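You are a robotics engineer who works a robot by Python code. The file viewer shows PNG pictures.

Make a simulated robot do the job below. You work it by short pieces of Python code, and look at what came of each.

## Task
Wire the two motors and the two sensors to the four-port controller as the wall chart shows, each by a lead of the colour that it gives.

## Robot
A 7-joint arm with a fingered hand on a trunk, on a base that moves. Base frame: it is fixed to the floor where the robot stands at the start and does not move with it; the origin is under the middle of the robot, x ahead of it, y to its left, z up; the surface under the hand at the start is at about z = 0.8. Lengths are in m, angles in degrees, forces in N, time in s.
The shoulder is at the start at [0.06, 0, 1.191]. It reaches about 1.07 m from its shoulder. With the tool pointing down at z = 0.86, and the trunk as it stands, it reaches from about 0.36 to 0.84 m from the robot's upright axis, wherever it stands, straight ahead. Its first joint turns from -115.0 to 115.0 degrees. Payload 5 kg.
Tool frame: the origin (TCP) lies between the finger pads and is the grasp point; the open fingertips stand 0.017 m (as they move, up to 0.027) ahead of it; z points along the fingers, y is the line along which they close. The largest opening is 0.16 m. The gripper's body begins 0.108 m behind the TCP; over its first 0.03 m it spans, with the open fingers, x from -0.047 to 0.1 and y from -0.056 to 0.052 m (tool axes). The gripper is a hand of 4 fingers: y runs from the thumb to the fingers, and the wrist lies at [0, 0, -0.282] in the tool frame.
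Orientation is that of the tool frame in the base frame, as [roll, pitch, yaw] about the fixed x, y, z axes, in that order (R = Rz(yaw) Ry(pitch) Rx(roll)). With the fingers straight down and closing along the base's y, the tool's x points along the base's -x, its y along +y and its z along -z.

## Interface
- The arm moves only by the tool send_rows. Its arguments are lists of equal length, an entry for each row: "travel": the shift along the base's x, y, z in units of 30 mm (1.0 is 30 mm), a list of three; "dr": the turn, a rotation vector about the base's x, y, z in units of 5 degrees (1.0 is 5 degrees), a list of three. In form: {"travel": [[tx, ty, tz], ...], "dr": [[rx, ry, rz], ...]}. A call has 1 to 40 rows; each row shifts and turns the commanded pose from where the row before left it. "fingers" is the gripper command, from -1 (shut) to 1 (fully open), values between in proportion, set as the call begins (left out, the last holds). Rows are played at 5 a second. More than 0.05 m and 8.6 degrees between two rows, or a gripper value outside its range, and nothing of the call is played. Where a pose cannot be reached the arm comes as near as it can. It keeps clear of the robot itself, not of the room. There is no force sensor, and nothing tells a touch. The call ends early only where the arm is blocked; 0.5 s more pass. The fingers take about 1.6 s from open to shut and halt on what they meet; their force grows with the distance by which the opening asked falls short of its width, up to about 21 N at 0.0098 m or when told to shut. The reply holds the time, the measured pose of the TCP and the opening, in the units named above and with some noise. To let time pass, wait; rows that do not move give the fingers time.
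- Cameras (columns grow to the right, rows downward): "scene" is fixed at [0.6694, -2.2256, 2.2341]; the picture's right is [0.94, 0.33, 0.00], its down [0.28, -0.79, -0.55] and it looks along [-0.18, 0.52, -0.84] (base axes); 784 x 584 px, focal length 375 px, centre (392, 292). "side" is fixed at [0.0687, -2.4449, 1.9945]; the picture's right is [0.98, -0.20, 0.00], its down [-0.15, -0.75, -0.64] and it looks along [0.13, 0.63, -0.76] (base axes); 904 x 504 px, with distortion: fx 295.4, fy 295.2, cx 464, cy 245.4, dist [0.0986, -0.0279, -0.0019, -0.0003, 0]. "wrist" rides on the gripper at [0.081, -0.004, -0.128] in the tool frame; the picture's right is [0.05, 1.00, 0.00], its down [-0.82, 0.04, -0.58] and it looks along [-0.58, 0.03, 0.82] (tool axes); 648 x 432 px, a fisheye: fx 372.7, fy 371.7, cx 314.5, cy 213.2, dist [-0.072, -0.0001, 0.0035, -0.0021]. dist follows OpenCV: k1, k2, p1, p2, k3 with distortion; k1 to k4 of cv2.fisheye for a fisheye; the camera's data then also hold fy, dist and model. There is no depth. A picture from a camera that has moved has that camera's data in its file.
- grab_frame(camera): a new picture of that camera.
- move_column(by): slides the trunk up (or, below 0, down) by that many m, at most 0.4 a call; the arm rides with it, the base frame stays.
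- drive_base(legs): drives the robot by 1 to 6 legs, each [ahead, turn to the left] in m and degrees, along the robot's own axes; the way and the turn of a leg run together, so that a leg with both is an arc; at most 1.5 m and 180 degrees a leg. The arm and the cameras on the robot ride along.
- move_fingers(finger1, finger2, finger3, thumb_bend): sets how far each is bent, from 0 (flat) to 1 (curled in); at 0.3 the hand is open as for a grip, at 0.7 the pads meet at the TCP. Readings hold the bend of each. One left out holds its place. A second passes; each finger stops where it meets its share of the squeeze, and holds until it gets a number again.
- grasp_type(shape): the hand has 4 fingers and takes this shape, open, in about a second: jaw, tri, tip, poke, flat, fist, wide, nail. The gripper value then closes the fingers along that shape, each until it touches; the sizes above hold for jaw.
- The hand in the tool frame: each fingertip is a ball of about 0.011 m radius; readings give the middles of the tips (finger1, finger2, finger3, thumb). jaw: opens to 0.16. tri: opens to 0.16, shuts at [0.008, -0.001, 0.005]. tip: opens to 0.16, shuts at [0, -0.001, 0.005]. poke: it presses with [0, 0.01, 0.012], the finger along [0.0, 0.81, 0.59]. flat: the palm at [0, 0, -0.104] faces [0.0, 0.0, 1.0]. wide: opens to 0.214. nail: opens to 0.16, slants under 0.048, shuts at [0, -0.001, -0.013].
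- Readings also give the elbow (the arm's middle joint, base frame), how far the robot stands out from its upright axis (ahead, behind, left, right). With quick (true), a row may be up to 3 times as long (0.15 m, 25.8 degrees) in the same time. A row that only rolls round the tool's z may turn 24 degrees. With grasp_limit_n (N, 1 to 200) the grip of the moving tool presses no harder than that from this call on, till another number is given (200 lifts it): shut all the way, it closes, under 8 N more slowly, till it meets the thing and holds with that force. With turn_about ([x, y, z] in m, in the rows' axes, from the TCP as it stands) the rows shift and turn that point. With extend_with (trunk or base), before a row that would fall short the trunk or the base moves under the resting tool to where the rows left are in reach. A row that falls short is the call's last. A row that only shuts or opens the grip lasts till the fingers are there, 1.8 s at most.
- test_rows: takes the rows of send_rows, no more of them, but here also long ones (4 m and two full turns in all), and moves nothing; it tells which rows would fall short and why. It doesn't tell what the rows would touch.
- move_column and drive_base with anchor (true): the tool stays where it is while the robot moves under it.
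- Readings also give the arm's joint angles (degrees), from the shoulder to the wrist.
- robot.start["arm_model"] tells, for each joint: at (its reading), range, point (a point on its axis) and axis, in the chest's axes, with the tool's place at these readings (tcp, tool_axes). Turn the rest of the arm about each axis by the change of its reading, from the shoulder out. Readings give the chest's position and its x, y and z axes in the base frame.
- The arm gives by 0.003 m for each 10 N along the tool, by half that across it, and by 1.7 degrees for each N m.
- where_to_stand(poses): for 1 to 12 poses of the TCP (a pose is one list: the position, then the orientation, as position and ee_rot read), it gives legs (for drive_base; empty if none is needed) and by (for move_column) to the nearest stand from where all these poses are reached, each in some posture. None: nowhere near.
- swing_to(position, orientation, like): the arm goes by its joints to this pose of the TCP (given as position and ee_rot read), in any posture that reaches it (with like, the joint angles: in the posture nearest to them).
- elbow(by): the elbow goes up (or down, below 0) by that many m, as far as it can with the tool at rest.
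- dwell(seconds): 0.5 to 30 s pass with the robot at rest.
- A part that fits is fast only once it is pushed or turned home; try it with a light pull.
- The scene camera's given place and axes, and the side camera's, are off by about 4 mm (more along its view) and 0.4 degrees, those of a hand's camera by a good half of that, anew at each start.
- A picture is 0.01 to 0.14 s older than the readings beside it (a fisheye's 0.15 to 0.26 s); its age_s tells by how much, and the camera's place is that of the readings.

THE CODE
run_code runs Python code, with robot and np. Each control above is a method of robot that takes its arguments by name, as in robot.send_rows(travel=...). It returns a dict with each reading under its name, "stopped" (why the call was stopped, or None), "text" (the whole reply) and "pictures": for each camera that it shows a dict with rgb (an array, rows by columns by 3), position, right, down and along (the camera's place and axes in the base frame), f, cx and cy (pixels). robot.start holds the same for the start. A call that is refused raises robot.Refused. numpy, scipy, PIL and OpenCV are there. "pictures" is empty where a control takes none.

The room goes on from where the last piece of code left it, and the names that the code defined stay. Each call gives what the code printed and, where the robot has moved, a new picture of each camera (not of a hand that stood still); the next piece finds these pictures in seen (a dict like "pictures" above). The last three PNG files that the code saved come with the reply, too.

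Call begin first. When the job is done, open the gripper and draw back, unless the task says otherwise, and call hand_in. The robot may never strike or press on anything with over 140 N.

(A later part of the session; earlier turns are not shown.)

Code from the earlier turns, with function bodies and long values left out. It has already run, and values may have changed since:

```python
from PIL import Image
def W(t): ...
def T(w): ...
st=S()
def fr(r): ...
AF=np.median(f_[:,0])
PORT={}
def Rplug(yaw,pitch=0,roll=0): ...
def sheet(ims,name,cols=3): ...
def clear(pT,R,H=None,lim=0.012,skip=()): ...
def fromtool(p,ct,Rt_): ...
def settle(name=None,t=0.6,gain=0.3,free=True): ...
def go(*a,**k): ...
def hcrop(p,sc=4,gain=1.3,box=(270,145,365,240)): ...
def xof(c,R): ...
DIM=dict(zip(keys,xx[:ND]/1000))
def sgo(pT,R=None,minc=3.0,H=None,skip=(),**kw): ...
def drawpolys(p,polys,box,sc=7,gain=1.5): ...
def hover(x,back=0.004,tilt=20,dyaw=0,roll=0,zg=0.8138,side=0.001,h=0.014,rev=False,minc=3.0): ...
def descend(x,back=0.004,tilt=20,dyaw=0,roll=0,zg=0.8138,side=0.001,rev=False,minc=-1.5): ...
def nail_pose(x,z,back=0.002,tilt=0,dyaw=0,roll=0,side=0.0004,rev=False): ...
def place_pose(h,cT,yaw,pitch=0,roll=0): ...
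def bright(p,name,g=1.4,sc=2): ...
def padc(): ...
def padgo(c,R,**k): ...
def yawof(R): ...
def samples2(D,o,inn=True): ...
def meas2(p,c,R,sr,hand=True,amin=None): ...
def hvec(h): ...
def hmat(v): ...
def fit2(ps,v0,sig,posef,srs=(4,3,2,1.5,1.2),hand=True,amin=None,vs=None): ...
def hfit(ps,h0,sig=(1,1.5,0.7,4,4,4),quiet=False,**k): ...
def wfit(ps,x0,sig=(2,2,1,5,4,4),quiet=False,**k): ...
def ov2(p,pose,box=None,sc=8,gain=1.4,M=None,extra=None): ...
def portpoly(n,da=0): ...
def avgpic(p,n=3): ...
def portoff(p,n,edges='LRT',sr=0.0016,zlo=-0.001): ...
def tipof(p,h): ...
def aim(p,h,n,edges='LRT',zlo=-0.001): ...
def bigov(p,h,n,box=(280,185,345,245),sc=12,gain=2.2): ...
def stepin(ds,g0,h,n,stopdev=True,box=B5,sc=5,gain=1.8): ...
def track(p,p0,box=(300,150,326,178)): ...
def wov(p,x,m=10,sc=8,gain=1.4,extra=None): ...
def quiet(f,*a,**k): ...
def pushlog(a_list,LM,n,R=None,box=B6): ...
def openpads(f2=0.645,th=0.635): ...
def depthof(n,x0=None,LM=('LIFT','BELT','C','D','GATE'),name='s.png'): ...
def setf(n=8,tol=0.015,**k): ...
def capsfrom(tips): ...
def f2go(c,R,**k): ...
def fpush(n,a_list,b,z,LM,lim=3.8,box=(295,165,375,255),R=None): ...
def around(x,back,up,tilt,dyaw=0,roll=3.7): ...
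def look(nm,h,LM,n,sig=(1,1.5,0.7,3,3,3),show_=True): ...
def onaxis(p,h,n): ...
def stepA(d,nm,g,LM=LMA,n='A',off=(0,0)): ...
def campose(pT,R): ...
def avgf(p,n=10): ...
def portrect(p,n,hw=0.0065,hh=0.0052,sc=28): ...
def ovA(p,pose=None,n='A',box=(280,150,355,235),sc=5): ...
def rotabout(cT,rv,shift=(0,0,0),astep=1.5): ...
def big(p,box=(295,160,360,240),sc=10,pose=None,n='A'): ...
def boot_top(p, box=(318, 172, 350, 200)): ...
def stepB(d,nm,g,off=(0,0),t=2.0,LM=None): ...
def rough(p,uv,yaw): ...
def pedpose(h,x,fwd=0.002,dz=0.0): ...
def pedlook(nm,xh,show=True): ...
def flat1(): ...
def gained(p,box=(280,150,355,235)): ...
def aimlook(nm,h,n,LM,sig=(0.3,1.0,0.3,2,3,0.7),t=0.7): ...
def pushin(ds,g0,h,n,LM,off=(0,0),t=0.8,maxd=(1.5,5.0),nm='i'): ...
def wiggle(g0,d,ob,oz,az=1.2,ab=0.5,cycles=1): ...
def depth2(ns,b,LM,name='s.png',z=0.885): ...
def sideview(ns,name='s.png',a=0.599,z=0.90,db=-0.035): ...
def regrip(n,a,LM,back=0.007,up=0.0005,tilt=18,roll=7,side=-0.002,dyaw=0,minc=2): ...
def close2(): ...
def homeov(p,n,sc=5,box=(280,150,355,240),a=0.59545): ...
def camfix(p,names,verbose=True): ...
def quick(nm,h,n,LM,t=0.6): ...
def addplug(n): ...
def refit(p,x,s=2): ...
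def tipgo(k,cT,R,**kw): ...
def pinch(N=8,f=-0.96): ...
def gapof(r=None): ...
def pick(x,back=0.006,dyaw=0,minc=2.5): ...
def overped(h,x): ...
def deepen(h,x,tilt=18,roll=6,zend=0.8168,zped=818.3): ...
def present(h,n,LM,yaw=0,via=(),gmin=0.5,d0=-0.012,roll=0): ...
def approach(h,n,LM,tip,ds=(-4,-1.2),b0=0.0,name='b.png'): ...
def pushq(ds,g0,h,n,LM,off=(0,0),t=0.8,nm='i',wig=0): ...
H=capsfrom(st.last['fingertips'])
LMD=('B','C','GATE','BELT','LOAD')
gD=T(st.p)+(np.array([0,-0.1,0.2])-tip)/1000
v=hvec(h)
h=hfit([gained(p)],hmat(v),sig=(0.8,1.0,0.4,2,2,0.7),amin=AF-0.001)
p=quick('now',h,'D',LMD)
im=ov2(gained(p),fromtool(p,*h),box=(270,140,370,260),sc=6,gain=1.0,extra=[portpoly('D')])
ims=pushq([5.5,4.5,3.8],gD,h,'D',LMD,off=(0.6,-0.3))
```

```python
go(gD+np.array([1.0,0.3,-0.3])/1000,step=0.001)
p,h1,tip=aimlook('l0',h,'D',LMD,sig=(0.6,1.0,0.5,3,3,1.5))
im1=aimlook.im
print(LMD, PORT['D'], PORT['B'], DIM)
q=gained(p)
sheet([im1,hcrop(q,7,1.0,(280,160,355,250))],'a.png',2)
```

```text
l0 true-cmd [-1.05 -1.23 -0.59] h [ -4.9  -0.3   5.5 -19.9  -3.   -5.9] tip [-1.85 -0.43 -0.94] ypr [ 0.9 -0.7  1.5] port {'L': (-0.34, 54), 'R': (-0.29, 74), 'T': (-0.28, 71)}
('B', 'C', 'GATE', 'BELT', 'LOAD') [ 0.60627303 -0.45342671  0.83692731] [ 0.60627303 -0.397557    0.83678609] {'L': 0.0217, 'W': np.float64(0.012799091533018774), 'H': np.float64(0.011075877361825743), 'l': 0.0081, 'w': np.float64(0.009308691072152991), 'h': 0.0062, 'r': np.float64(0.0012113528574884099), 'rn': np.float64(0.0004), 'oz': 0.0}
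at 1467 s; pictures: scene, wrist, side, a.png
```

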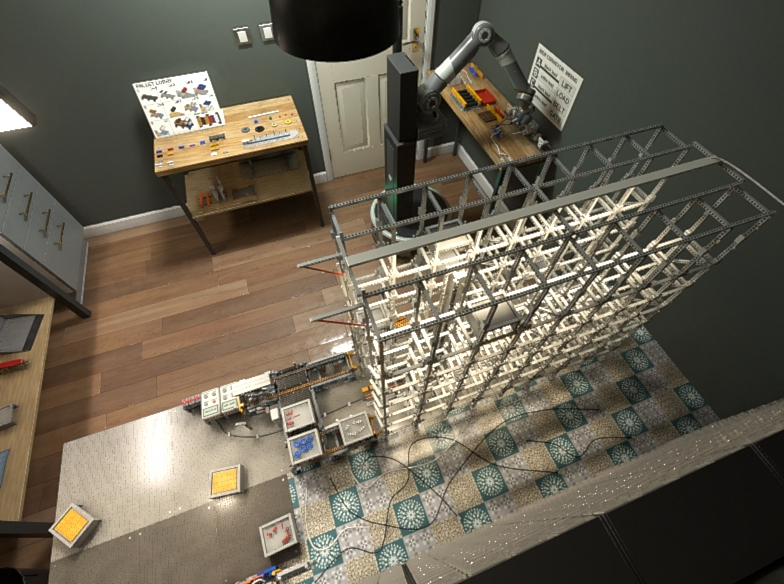

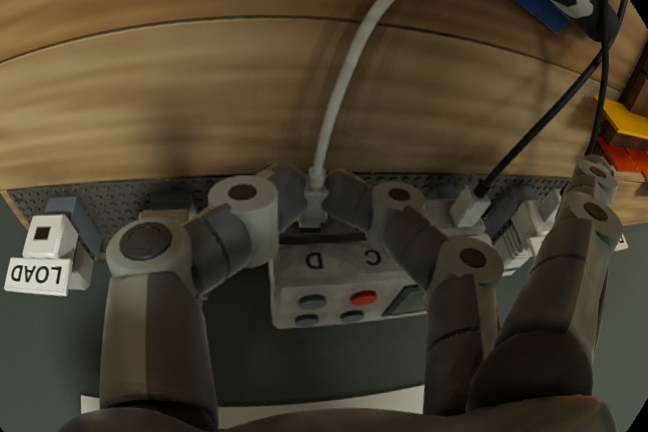

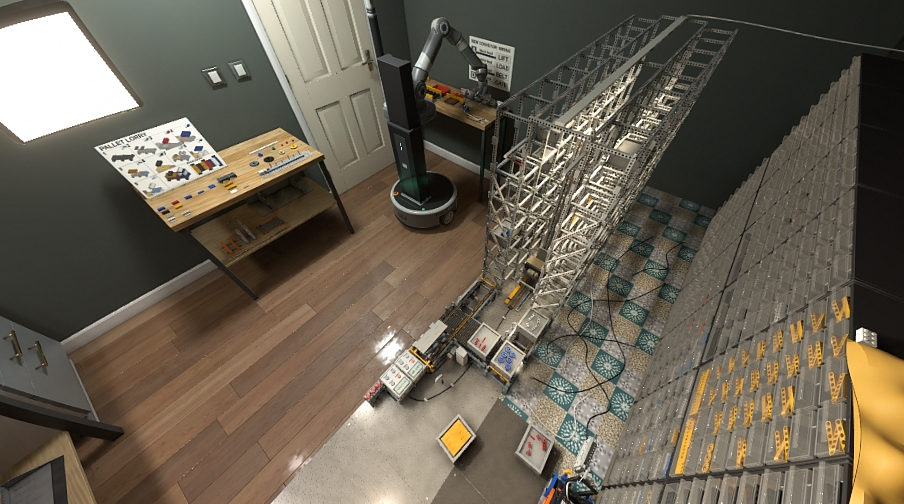

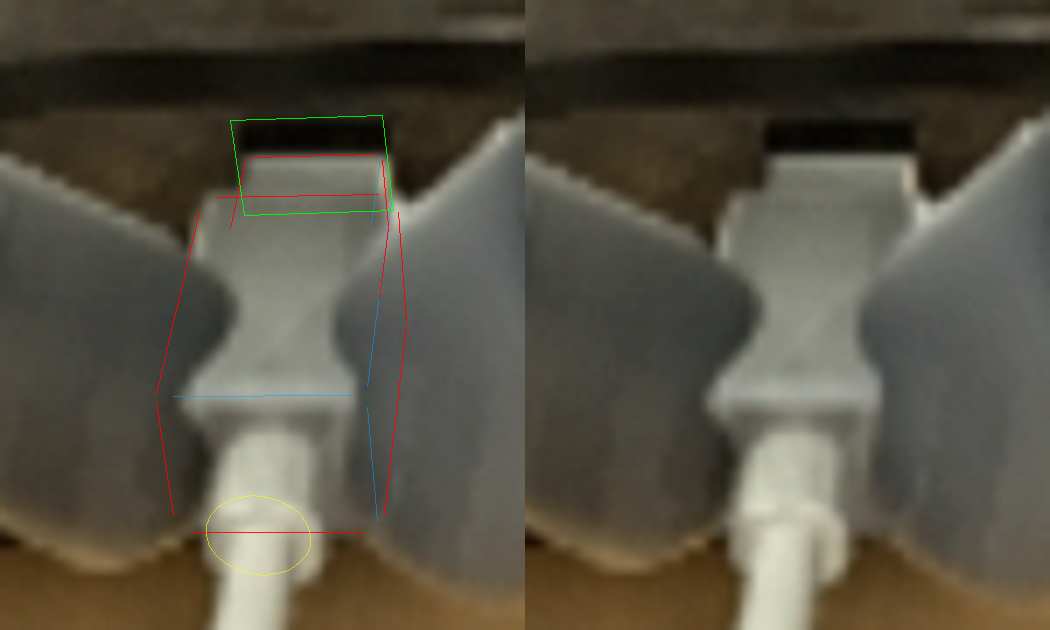

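```python
h=h1
gD=T(st.p)+(np.array([0,-0.3,0.0])-tip)/1000
ims=pushq([2.0,4.0],gD,h,'D',LMD,off=(0,0))
ims+=pushq([5.0,6.0],gD,h,'D',LMD,off=(0,0),wig=0.8)
sheet(ims,'b.png',4)
hh=hfit([gained(pushq.p)],h,sig=(1.5,1.0,0.7,3,3,1),amin=AF-0.001,srs=(3,2,1.5,1.2)); print(np.round((tipof(pushq.p,hh)-PORT['D'])*1000,1))
```

```text
i2 true-cmd [-1.3 -0.8 -0.8] dev [-1.3 -0.6 -1.1] tip [ 1.7  0.1 -0.2] [0.0114 0.0038] [-0.0147  0.0033] ['LOAD']
i4 true-cmd [-2.9 -0.3 -0.8] dev [-2.8  0.2 -1.2] tip [ 2.1  0.6 -0.2] [0.0114 0.0038] [-0.0147  0.0033] ['LOAD']
i5 true-cmd [-2.8 -0.9 -0. ] dev [-3.1 -0.8 -0.6] tip [3.3 0.1 0.6] [0.0114 0.0038] [-0.0147  0.0033] ['LOAD']
i6 true-cmd [-1.5 -1.1 -0.2] dev [-1.9 -1.2 -0.6] tip [ 5.5 -0.1  0.4] [0.0114 0.0038] [-0.0147  0.0033] ['LOAD']
hand xyz,pitch,yaw,roll [ -4.97  -0.02   5.65 -22.03  -3.45  -5.97] sd [0.5  0.11 0.66 1.15 0.57 0.99] n 12 med 0.09
[ 5.6  0.1 -0.4]
at 1475 s; pictures: scene, wrist, side, b.png
```

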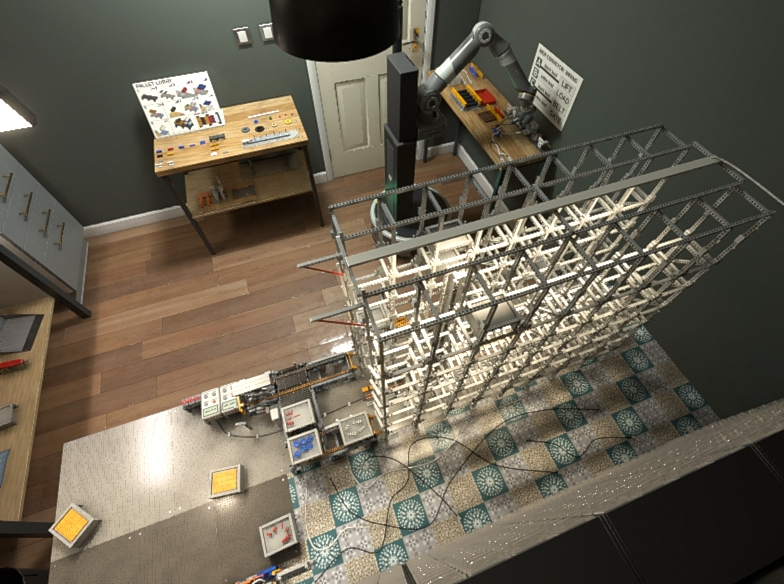

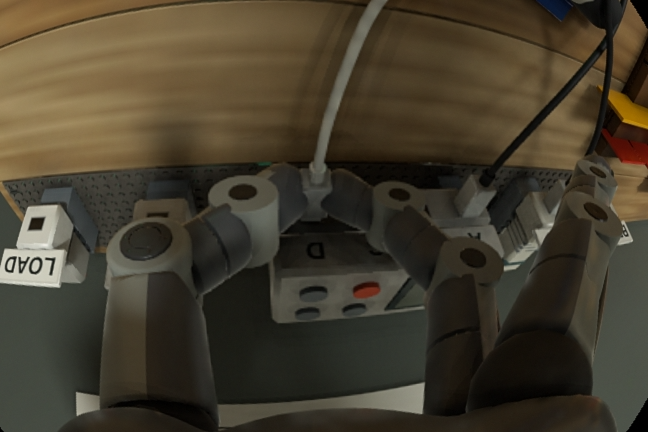

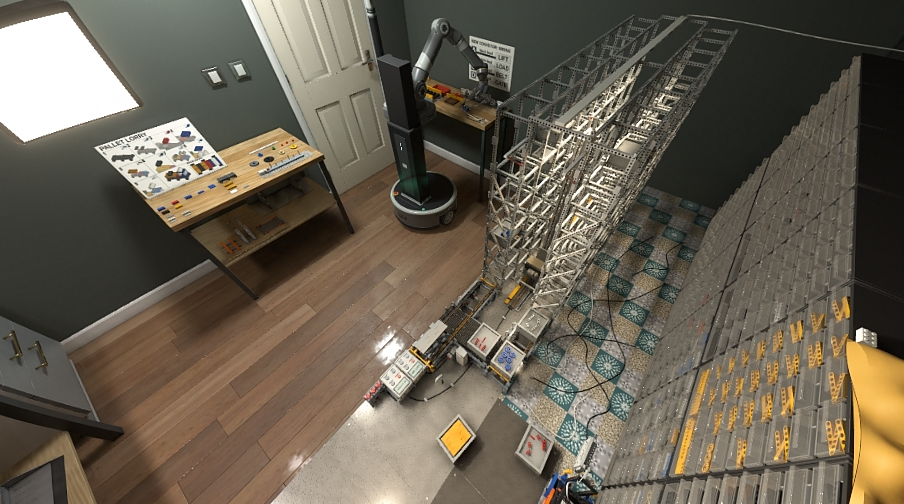

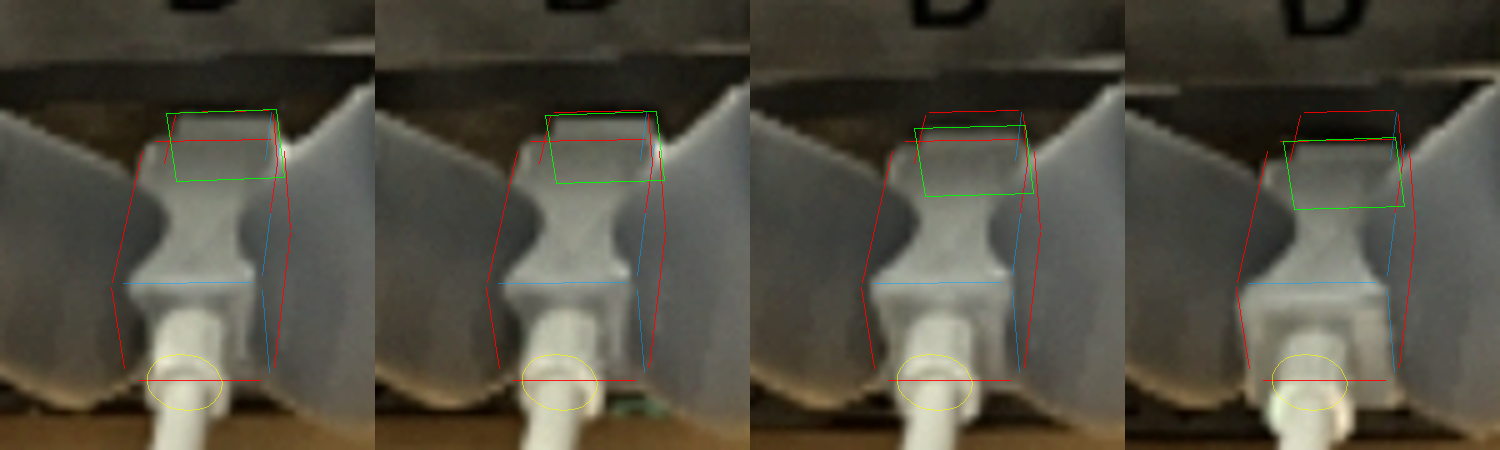

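```python
p=avgpic(quiet(settle,'z',gain=0,t=0.5),4); camfix(p,LMD,True); q=gained(p)
v=hvec(h); 
for dx in (1.5,2.5,3.5):
    hh=hfit([q],hmat([v[0]+dx,v[1],v[2]-dx*0.33,-19,v[4],v[5]]),sig=(1.5,1.0,0.5,2,3,1),amin=AF-0.001,srs=(4,3,2,1.5,1.2)); print(np.round((tipof(p,hh)-PORT['D'])*1000,1),np.round(xof(*fromtool(p,*hh)),1))
sheet([ov2(q,fromtool(p,*hh),box=(280,155,355,245),sc=7,gain=1.0,extra=[portpoly('D')]),hcrop(q,7,1.0,(280,155,355,245))],'a.png',2)
```

```text
cam shift [0.37 0.13 0.38] true-cmd [-1.6  -1.1  -0.22] ['LOAD']
hand xyz,pitch,yaw,roll [ -2.45   0.1    5.01 -19.48  -4.17  -5.79] sd [0.39 0.14 0.49 1.37 0.69 0.98] n 11 med 0.23
[ 3.  -0.3  0.2] [ 590.3 -453.6  837.2   -0.3   -0.4    1.7]
hand xyz,pitch,yaw,roll [ -2.11  -0.39   4.6  -19.44  -3.03  -5.84] sd [0.36 0.11 0.48 1.11 0.48 0.97] n 16 med 0.11
[ 2.5 -0.5  0.4] [ 589.9 -454.2  837.4    0.8   -0.2    1.6]
hand xyz,pitch,yaw,roll [ -1.83  -0.41   4.23 -19.48  -3.08  -5.91] sd [0.36 0.11 0.48 1.11 0.49 0.96] n 17 med 0.13
[ 2.2 -0.5  0.7] [ 589.5 -454.2  837.7    0.8   -0.3    1.6]
at 1476 s; pictures: scene, wrist, side, a.png
```

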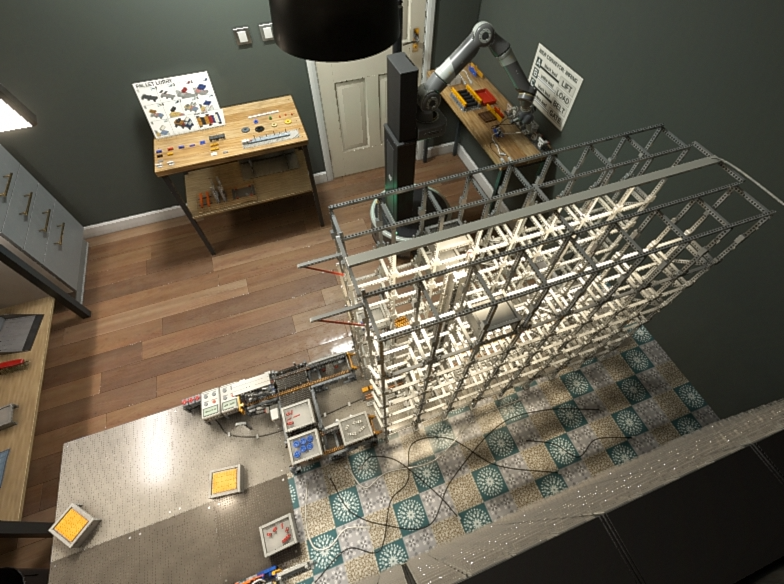

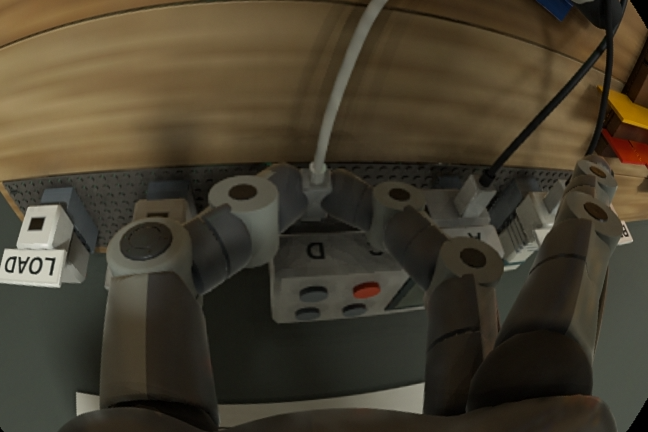

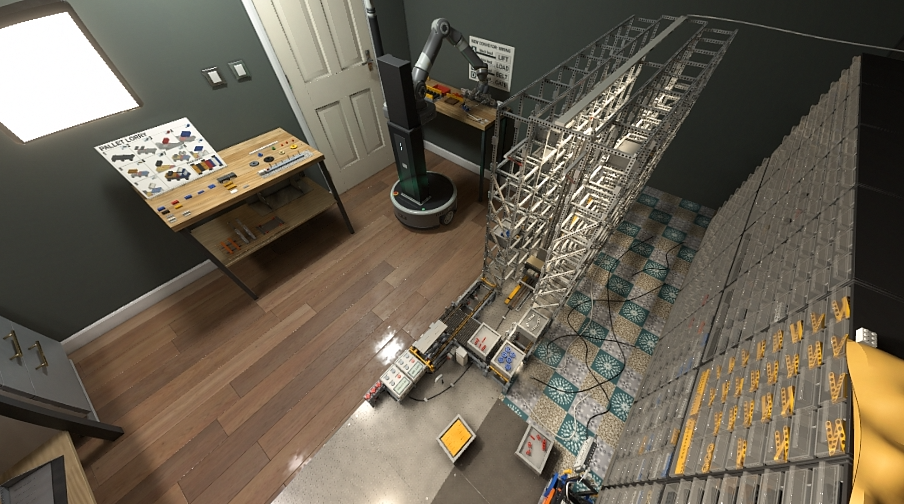

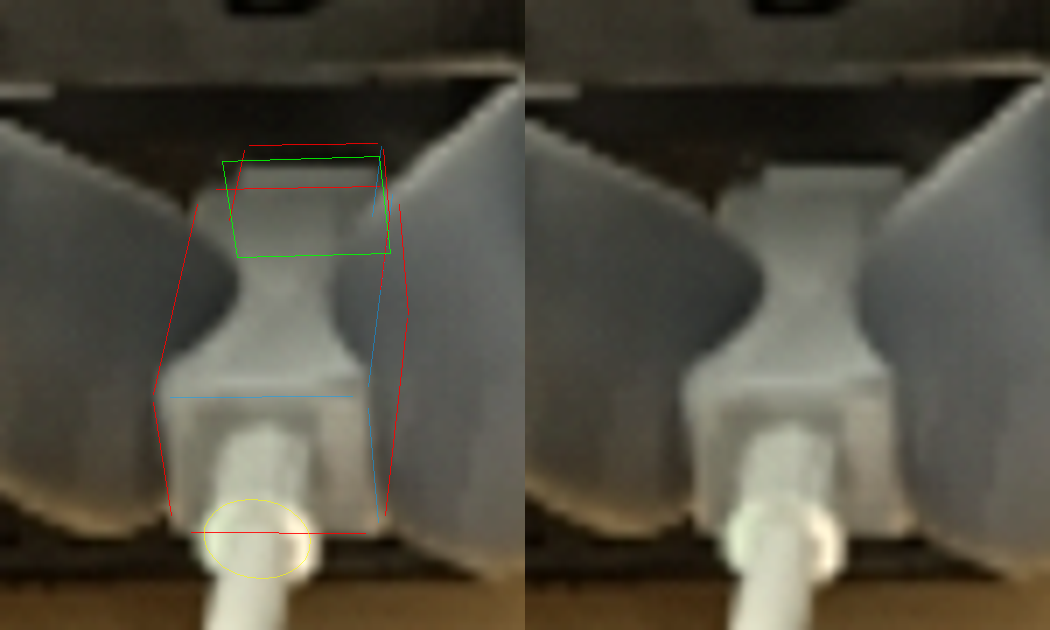

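```python
h=hmat([-2.1,-0.39,4.6,-19.4,-3.05,-5.85])
print(clear(T(st.p)+[0.001,0,0],st.R,capsfrom(st.last['fingertips']),skip=()))
close2(); print(gapof())
p=quick('sq',h,'D',LMD)
ims=[ov2(gained(p),fromtool(p,*h),box=(280,160,355,250),sc=5,gain=1.0,extra=[portpoly('D')])]
ims+=pushq([7.0],gD,h,'D',LMD,off=(0.3,0))
sheet(ims,'b.png',3)
```

```text
{'f2/ctrl': 5.8, 'f3/ctrl': 10.1, 'th/ctrl': 2.3, 'f3/LIFTlab': -0.2}
w 0.1259 bend [0.0, 0.69, 0.0, 0.69] tips [[0.0295, 0.126, -0.0163], [0.0001, 0.0133, 0.0044], [-0.0306, 0.1257, -0.0151], [0.0, -0.0097, 0.0019]] None
-1.0
sq true-cmd [-1.3 -2.2 -0.4] dev [-1.3 -1.9 -0.7] tip [ 2.8 -1.6  0.2] [0.0133 0.0044] [-0.0097  0.0019] ['LOAD']
i7 true-cmd [-2.  -2.6 -0.5] dev [-2.  -2.3 -0.8] tip [ 3.1 -1.7  0.1] [0.0133 0.0044] [-0.0097  0.0019] ['LOAD']
at 1479 s; pictures: scene, wrist, side, b.png
```

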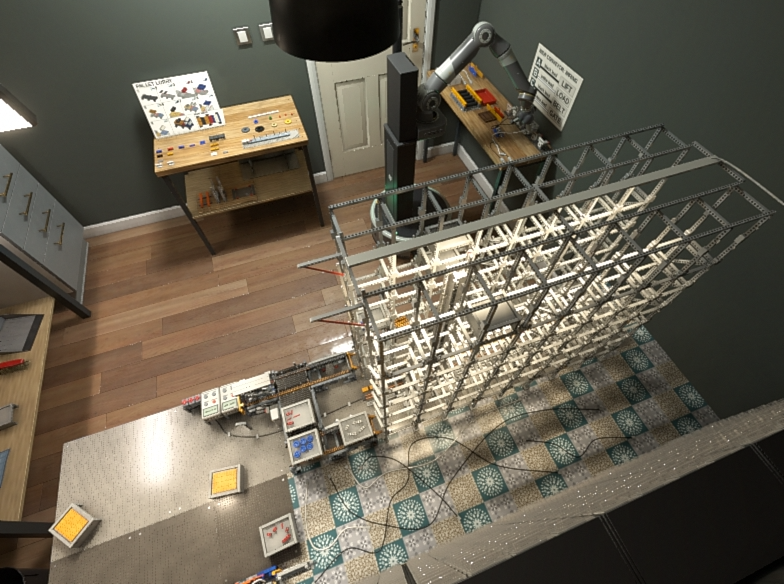

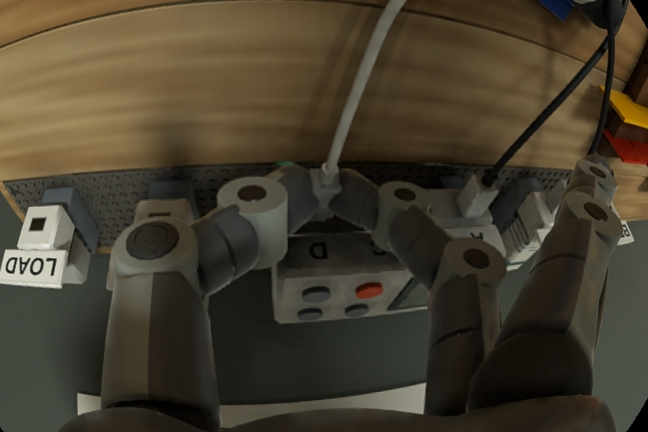

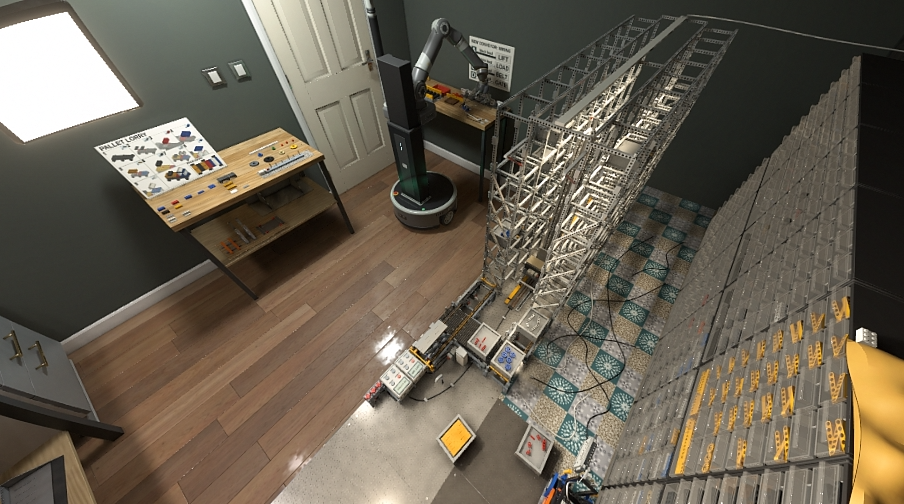

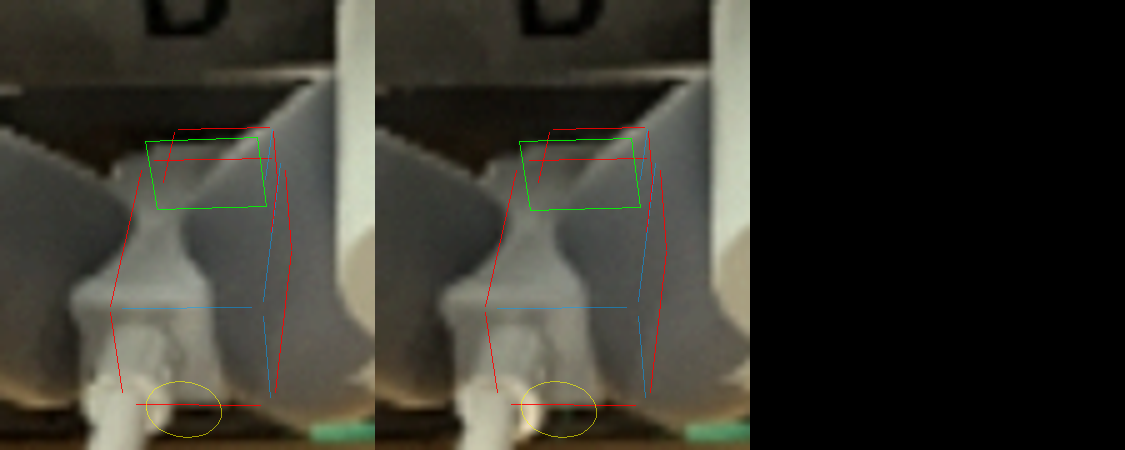

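```python
go(gD+np.array([6.7,-3.1,0])/1000,step=0.001)
p=avgpic(quiet(settle,'z',gain=0,t=0.8),4); camfix(p,LMD,True); q=gained(p)
hh=hfit([q],hmat([-2.1,3.1,4.2,-19.4,-3.05,-5.85]),sig=(1.5,1.0,0.5,2,3,1),amin=AF-0.001,srs=(4,3,2,1.5,1.2)); print(np.round((tipof(p,hh)-PORT['D'])*1000,1),np.round(xof(*fromtool(p,*hh)),1))
sheet([ov2(q,fromtool(p,*hh),box=(285,155,360,245),sc=7,gain=1.0,extra=[portpoly('D')]),hcrop(q,7,1.0,(285,155,360,245))],'a.png',2)
print(clear(T(p['tcp']),p['Rt'],capsfrom(st.last['fingertips']),skip=()))
```

```text
cam shift [0.36 0.25 0.23] true-cmd [-2.17 -0.27 -0.61] ['LOAD']
hand xyz,pitch,yaw,roll [ -2.15   3.28   4.17 -18.9   -5.37  -5.77] sd [0.33 0.12 0.47 0.73 0.48 0.93] n 13 med 0.16
[2.3 0.  1. ] [ 589.7 -452.9  837.9   -1.6   -0.     1.8]
{'f2/ctrl': 8.2, 'f3/ctrl': 8.1, 'th/ctrl': 5.5, 'f3/LIFTlab': 3.2}
at 1481 s; pictures: scene, wrist, side, a.png
```

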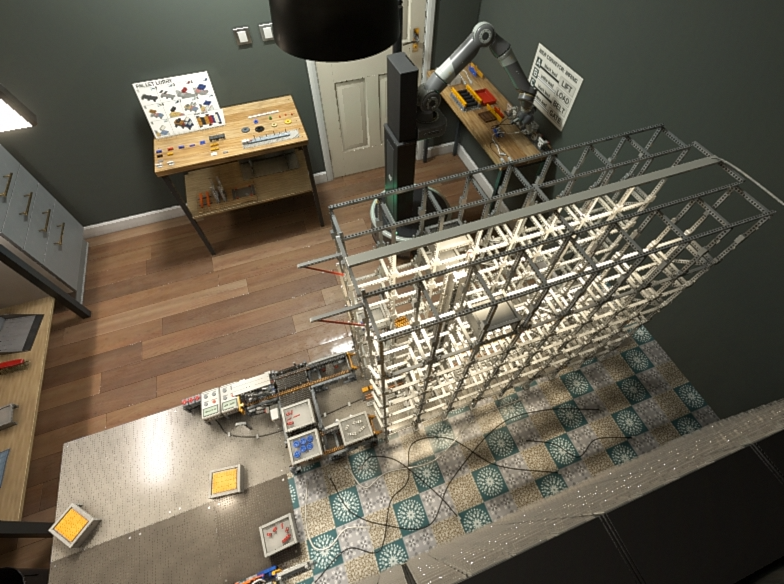

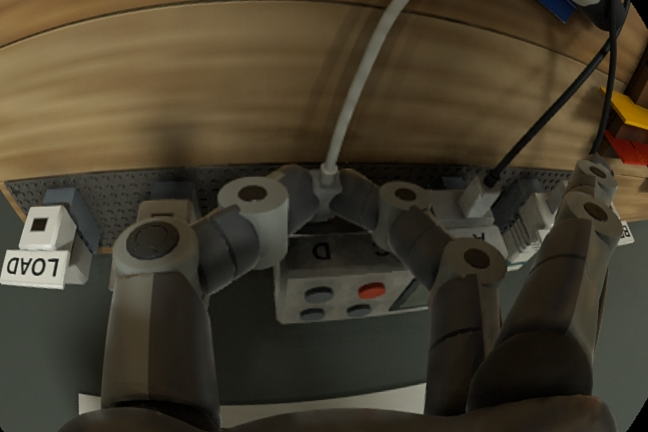

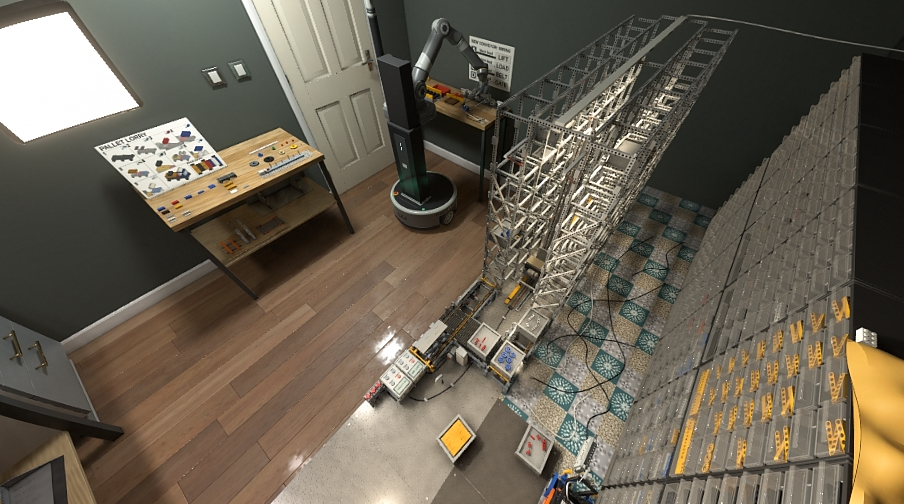

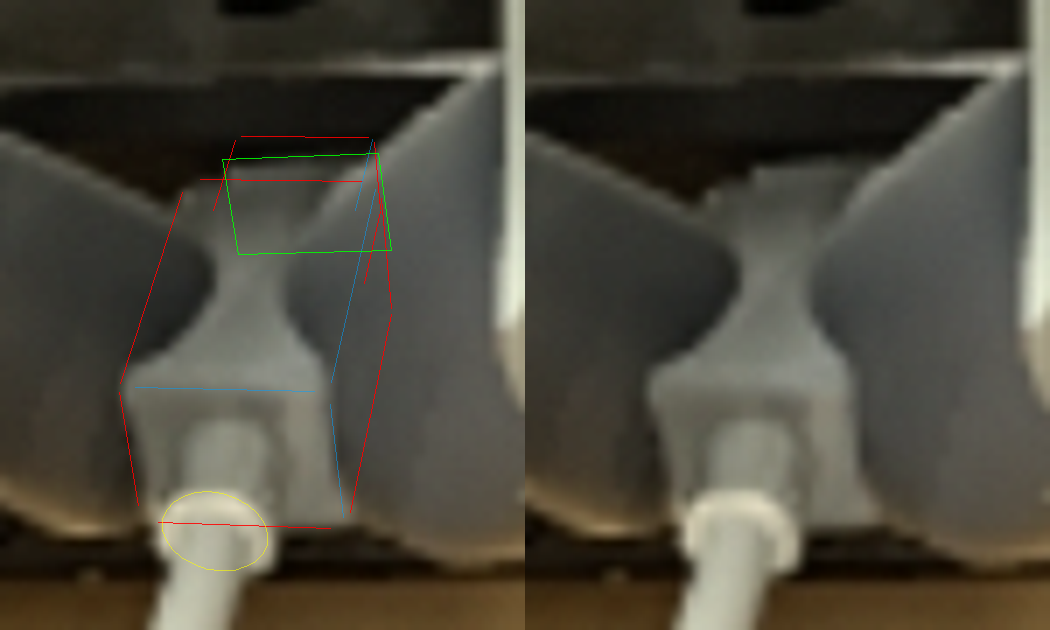

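```python
h=hmat([-2.45,3.28,4.7,-18.9,-4.8,-5.8])
def pushf(ds,g0,h,n,LM,off=(0,0),wig=0,t=0.6,box=(285,155,360,245),sig=(1.5,0.7,0.25,1.5,3,0.7),name='b.png'):
    ims=[]
    for d in ds:
        if wig: wiggle(g0,d,off[0],off[1],az=wig,ab=0.3)
        else: go(g0+np.array([d,off[0],off[1]])/1000,step=0.001)
        p=avgpic(quiet(settle,'pf',gain=0,t=t),2); camfix(p,LM,False); q=gained(p)
        hh=hfit([q],h,sig=sig,amin=AF-0.001,srs=(4,3,2,1.5,1.2),quiet=True); x=xof(*fromtool(p,*hh))
        print(d,'give',np.round(T(p['tcp']-st.p)*1000,1),'tip(h)',np.round((tipof(p,h)-PORT[n])*1000,1),'tip(fit)',np.round((tipof(p,hh)-PORT[n])*1000,1),'ypr',np.round(x[3:],1),'h',np.round(hvec(hh)[:3],1),'gap',gapof())
        ims.append(ov2(q,fromtool(p,*hh),box=box,sc=5,gain=1.0,extra=[portpoly(n)]))
    pushf.h=hh; pushf.p=p; sheet(ims,name,4); return hh
hh=pushf([7.7,8.7],gD,h,'D',LMD,off=(-3.6,0))
```

```text
7.7 give [-2.2 -0.8 -1. ] tip(h) [ 3.8 -0.7  0.2] tip(fit) [ 3.9 -0.2  0.6] ypr [-0.5  0.8  1.8] h [-2.6  3.6  4.7] gap -2.1
8.7 give [-3.1 -0.5 -0.5] tip(h) [ 3.8 -0.4  0.7] tip(fit) [3.6 0.  0.3] ypr [-1.1 -1.1  1.7] h [-2.2  3.7  4.7] gap -1.3
at 1483 s; pictures: scene, wrist, side, b.png
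```

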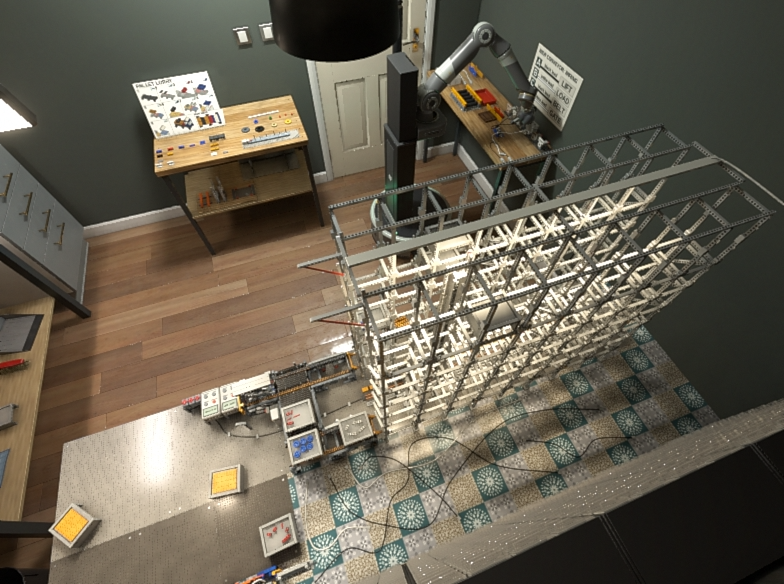

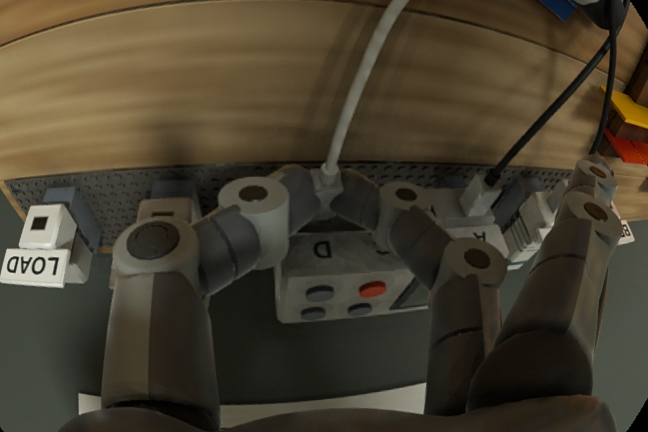

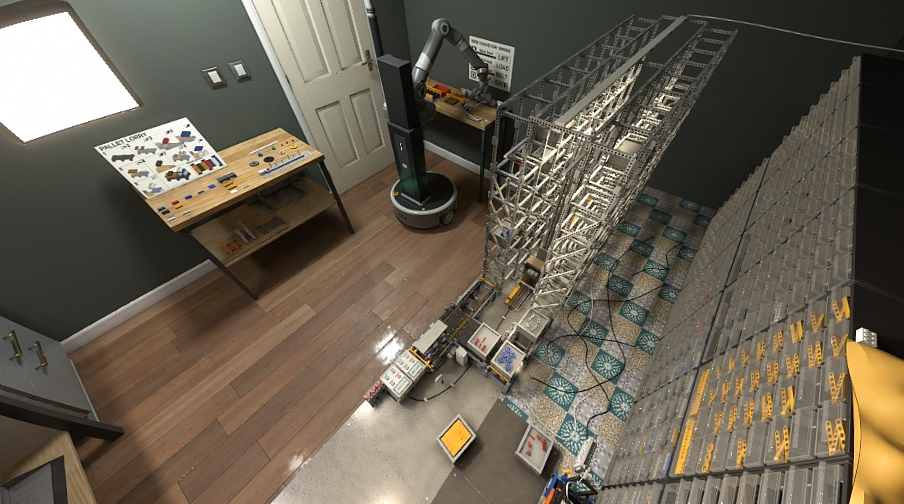

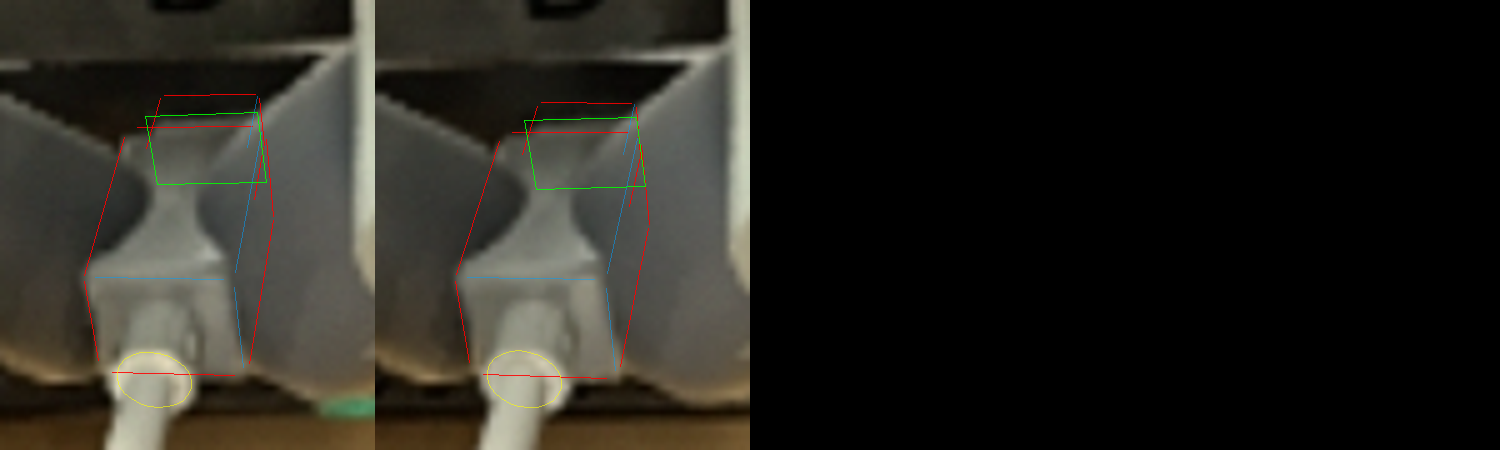

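```python
hh=pushf([9.4],gD,h,'D',LMD,off=(-3.5,0),name='a.png')
hh=pushf([9.2],gD,h,'D',LMD,off=(-3.5,0),wig=0.6,name='c.png')
hh=pushf([7,6,5.3],gD,hh,'D',LMD,off=(-3.5,0))
```

```text
9.4 give [-3.8 -0.6 -0.5] tip(h) [ 3.9 -0.4  0.7] tip(fit) [ 3.6 -0.   0.3] ypr [-1.3 -1.1  1.7] h [-2.2  3.7  4.7] gap -1.3
9.2 give [-3.4 -0.7 -0.5] tip(h) [ 4.1 -0.5  0.7] tip(fit) [ 3.7 -0.   0.3] ypr [-1.5 -1.   1.7] h [-2.1  4.   4.7] gap 0.0
7 give [-1.3 -0.8 -0.5] tip(h) [ 3.5 -0.1  0.4] tip(fit) [ 3.4  0.1 -0.1] ypr [-1.1 -2.3  1.6] h [-1.9  4.   4.7] gap -1.6
6 give [ 0.1 -1.1 -0.9] tip(h) [ 3.9 -0.4 -0. ] tip(fit) [ 4.1 -0.3 -0.2] ypr [-1.2 -1.5  1.7] h [-2.2  3.9  4.7] gap -1.0
5.3 give [ 0.4 -0.7 -1.2] tip(h) [ 3.6 -0.1 -0.3] tip(fit) [ 4.  -0.1  0.1] ypr [-1.5 -0.3  1.8] h [-2.5  3.9  4.7] gap -1.5
at 1489 s; pictures: scene, wrist, side, a.png, c.png, b.png
```

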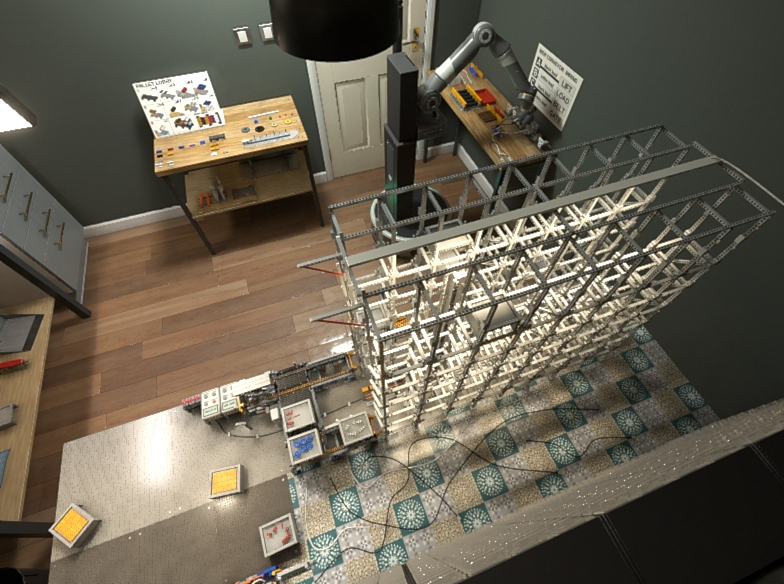

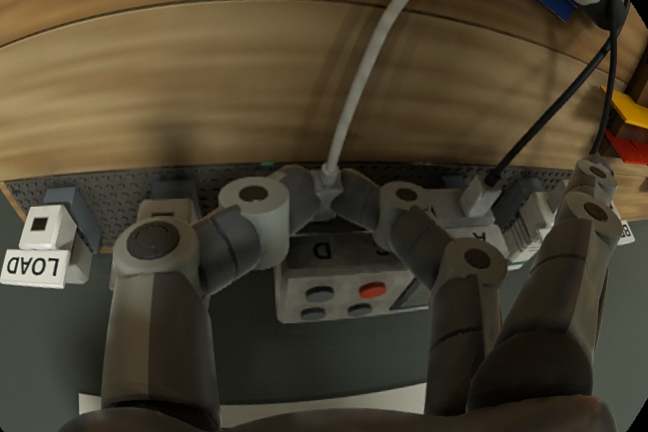

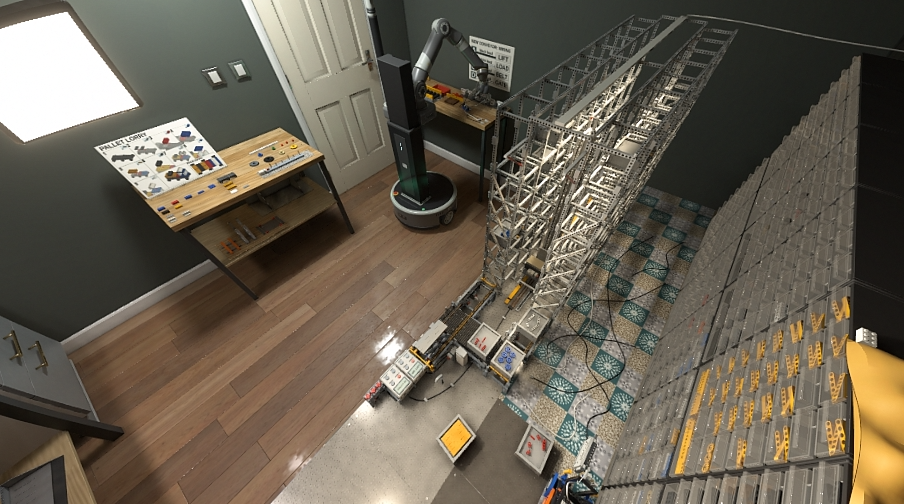

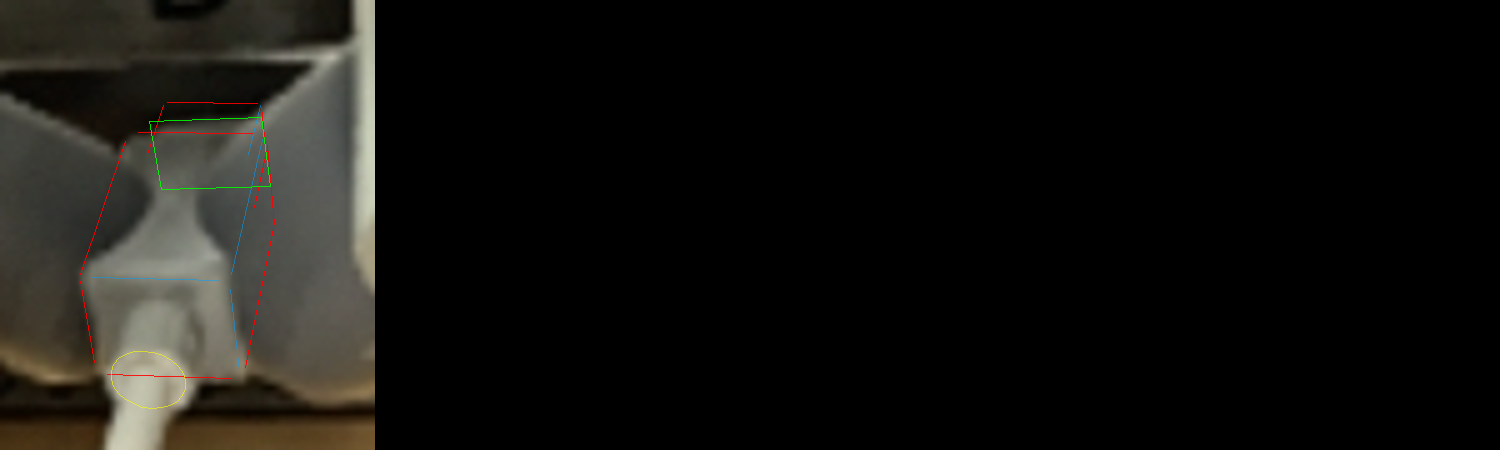

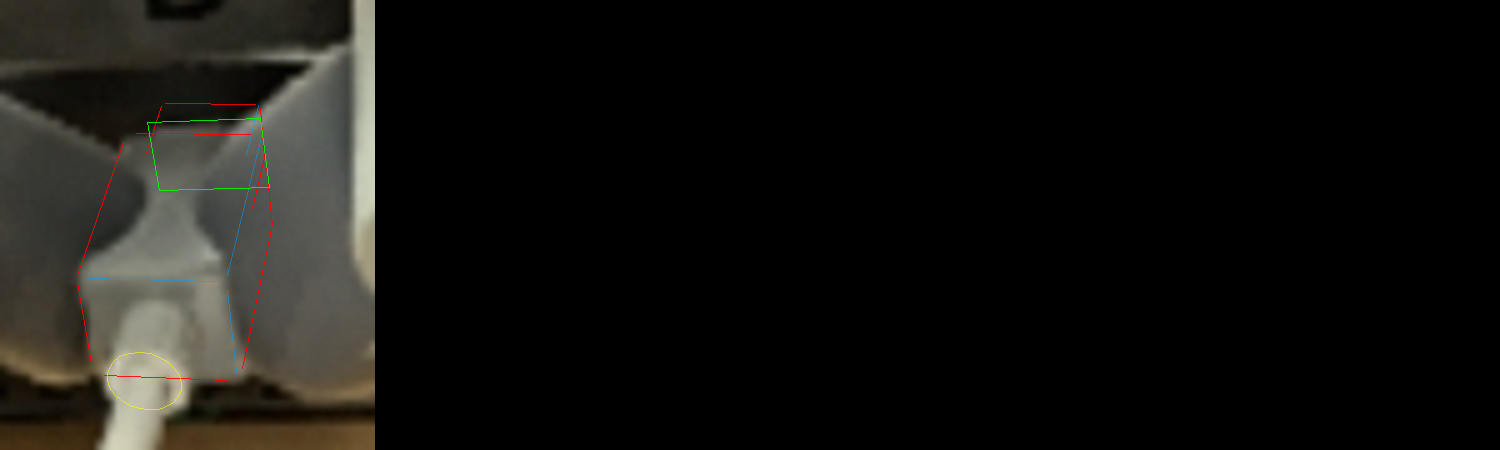

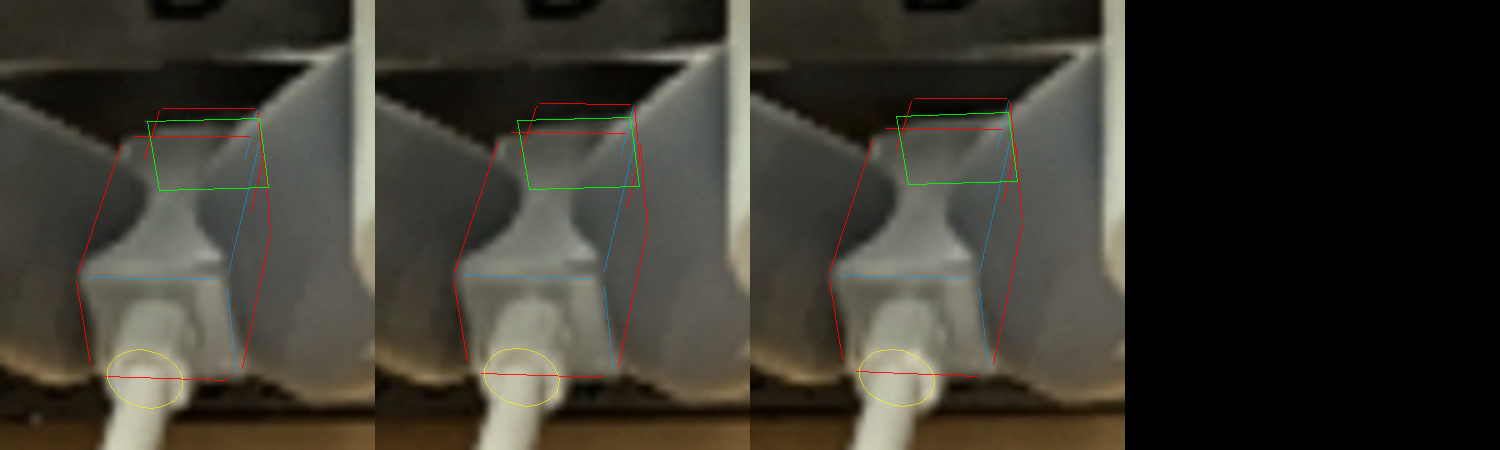

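```python
go(gD+np.array([7.2,-3.4,0])/1000,step=0.001)
r=openpads(); fr(r)
print(clear(T(st.p),st.R,capsfrom(st.last['fingertips'])))
sgo(T(st.p)+[-0.008,0,0.006],step=0.004,minc=0.5)
p=avgpic(quiet(settle,'z',gain=0,t=0.6),4); camfix(p,LMD,True); q=gained(p)
xD=wfit([q],[591.0,PORT['D'][1]*1000,PORT['D'][2]*1000,0,0,0],sig=(2,0.5,0.3,3,3,2),amin=AF-0.001)
print('depth',xD[0]+10.85+8.1-AF*1000)
sheet([ov2(q,(W(xD[:3]/1000),Rplug(*xD[3:])),box=(275,150,360,250),sc=7,gain=1.0,extra=[portpoly('D')]),hcrop(q,7,1.0,(275,150,360,250))],'a.png',2)
```

```text
w 0.1427 bend [0.0, 0.64, 0.0, 0.63] tips [[0.0295, 0.126, -0.0163], [0.0004, 0.023, 0.0056], [-0.0306, 0.1257, -0.0151], [0.0002, -0.0272, 0.0039]] None
{'f2/ctrl': 5.7, 'f3/ctrl': 7.9, 'th/ctrl': 4.4, 'f3/LIFTlab': 2.8, 'th/GATElab': 8.6}
clear {'f2/ctrl': 5.7, 'f3/ctrl': 7.9, 'th/ctrl': 4.4, 'f3/LIFTlab': 2.8}
   cam shift [ 0.28 -0.21  0.65] true-cmd [-0.37 -0.89 -1.05] ['LOAD']
world abz,yaw,pitch,roll [ 591.63 -453.18  837.35   -1.29   -0.45   -5.98] sd [0.42 0.1  0.28 0.38 0.71 1.19] n 39 med 0.26
depth 4.311866881232845
at 1493 s; pictures: scene, wrist, side, a.png
```

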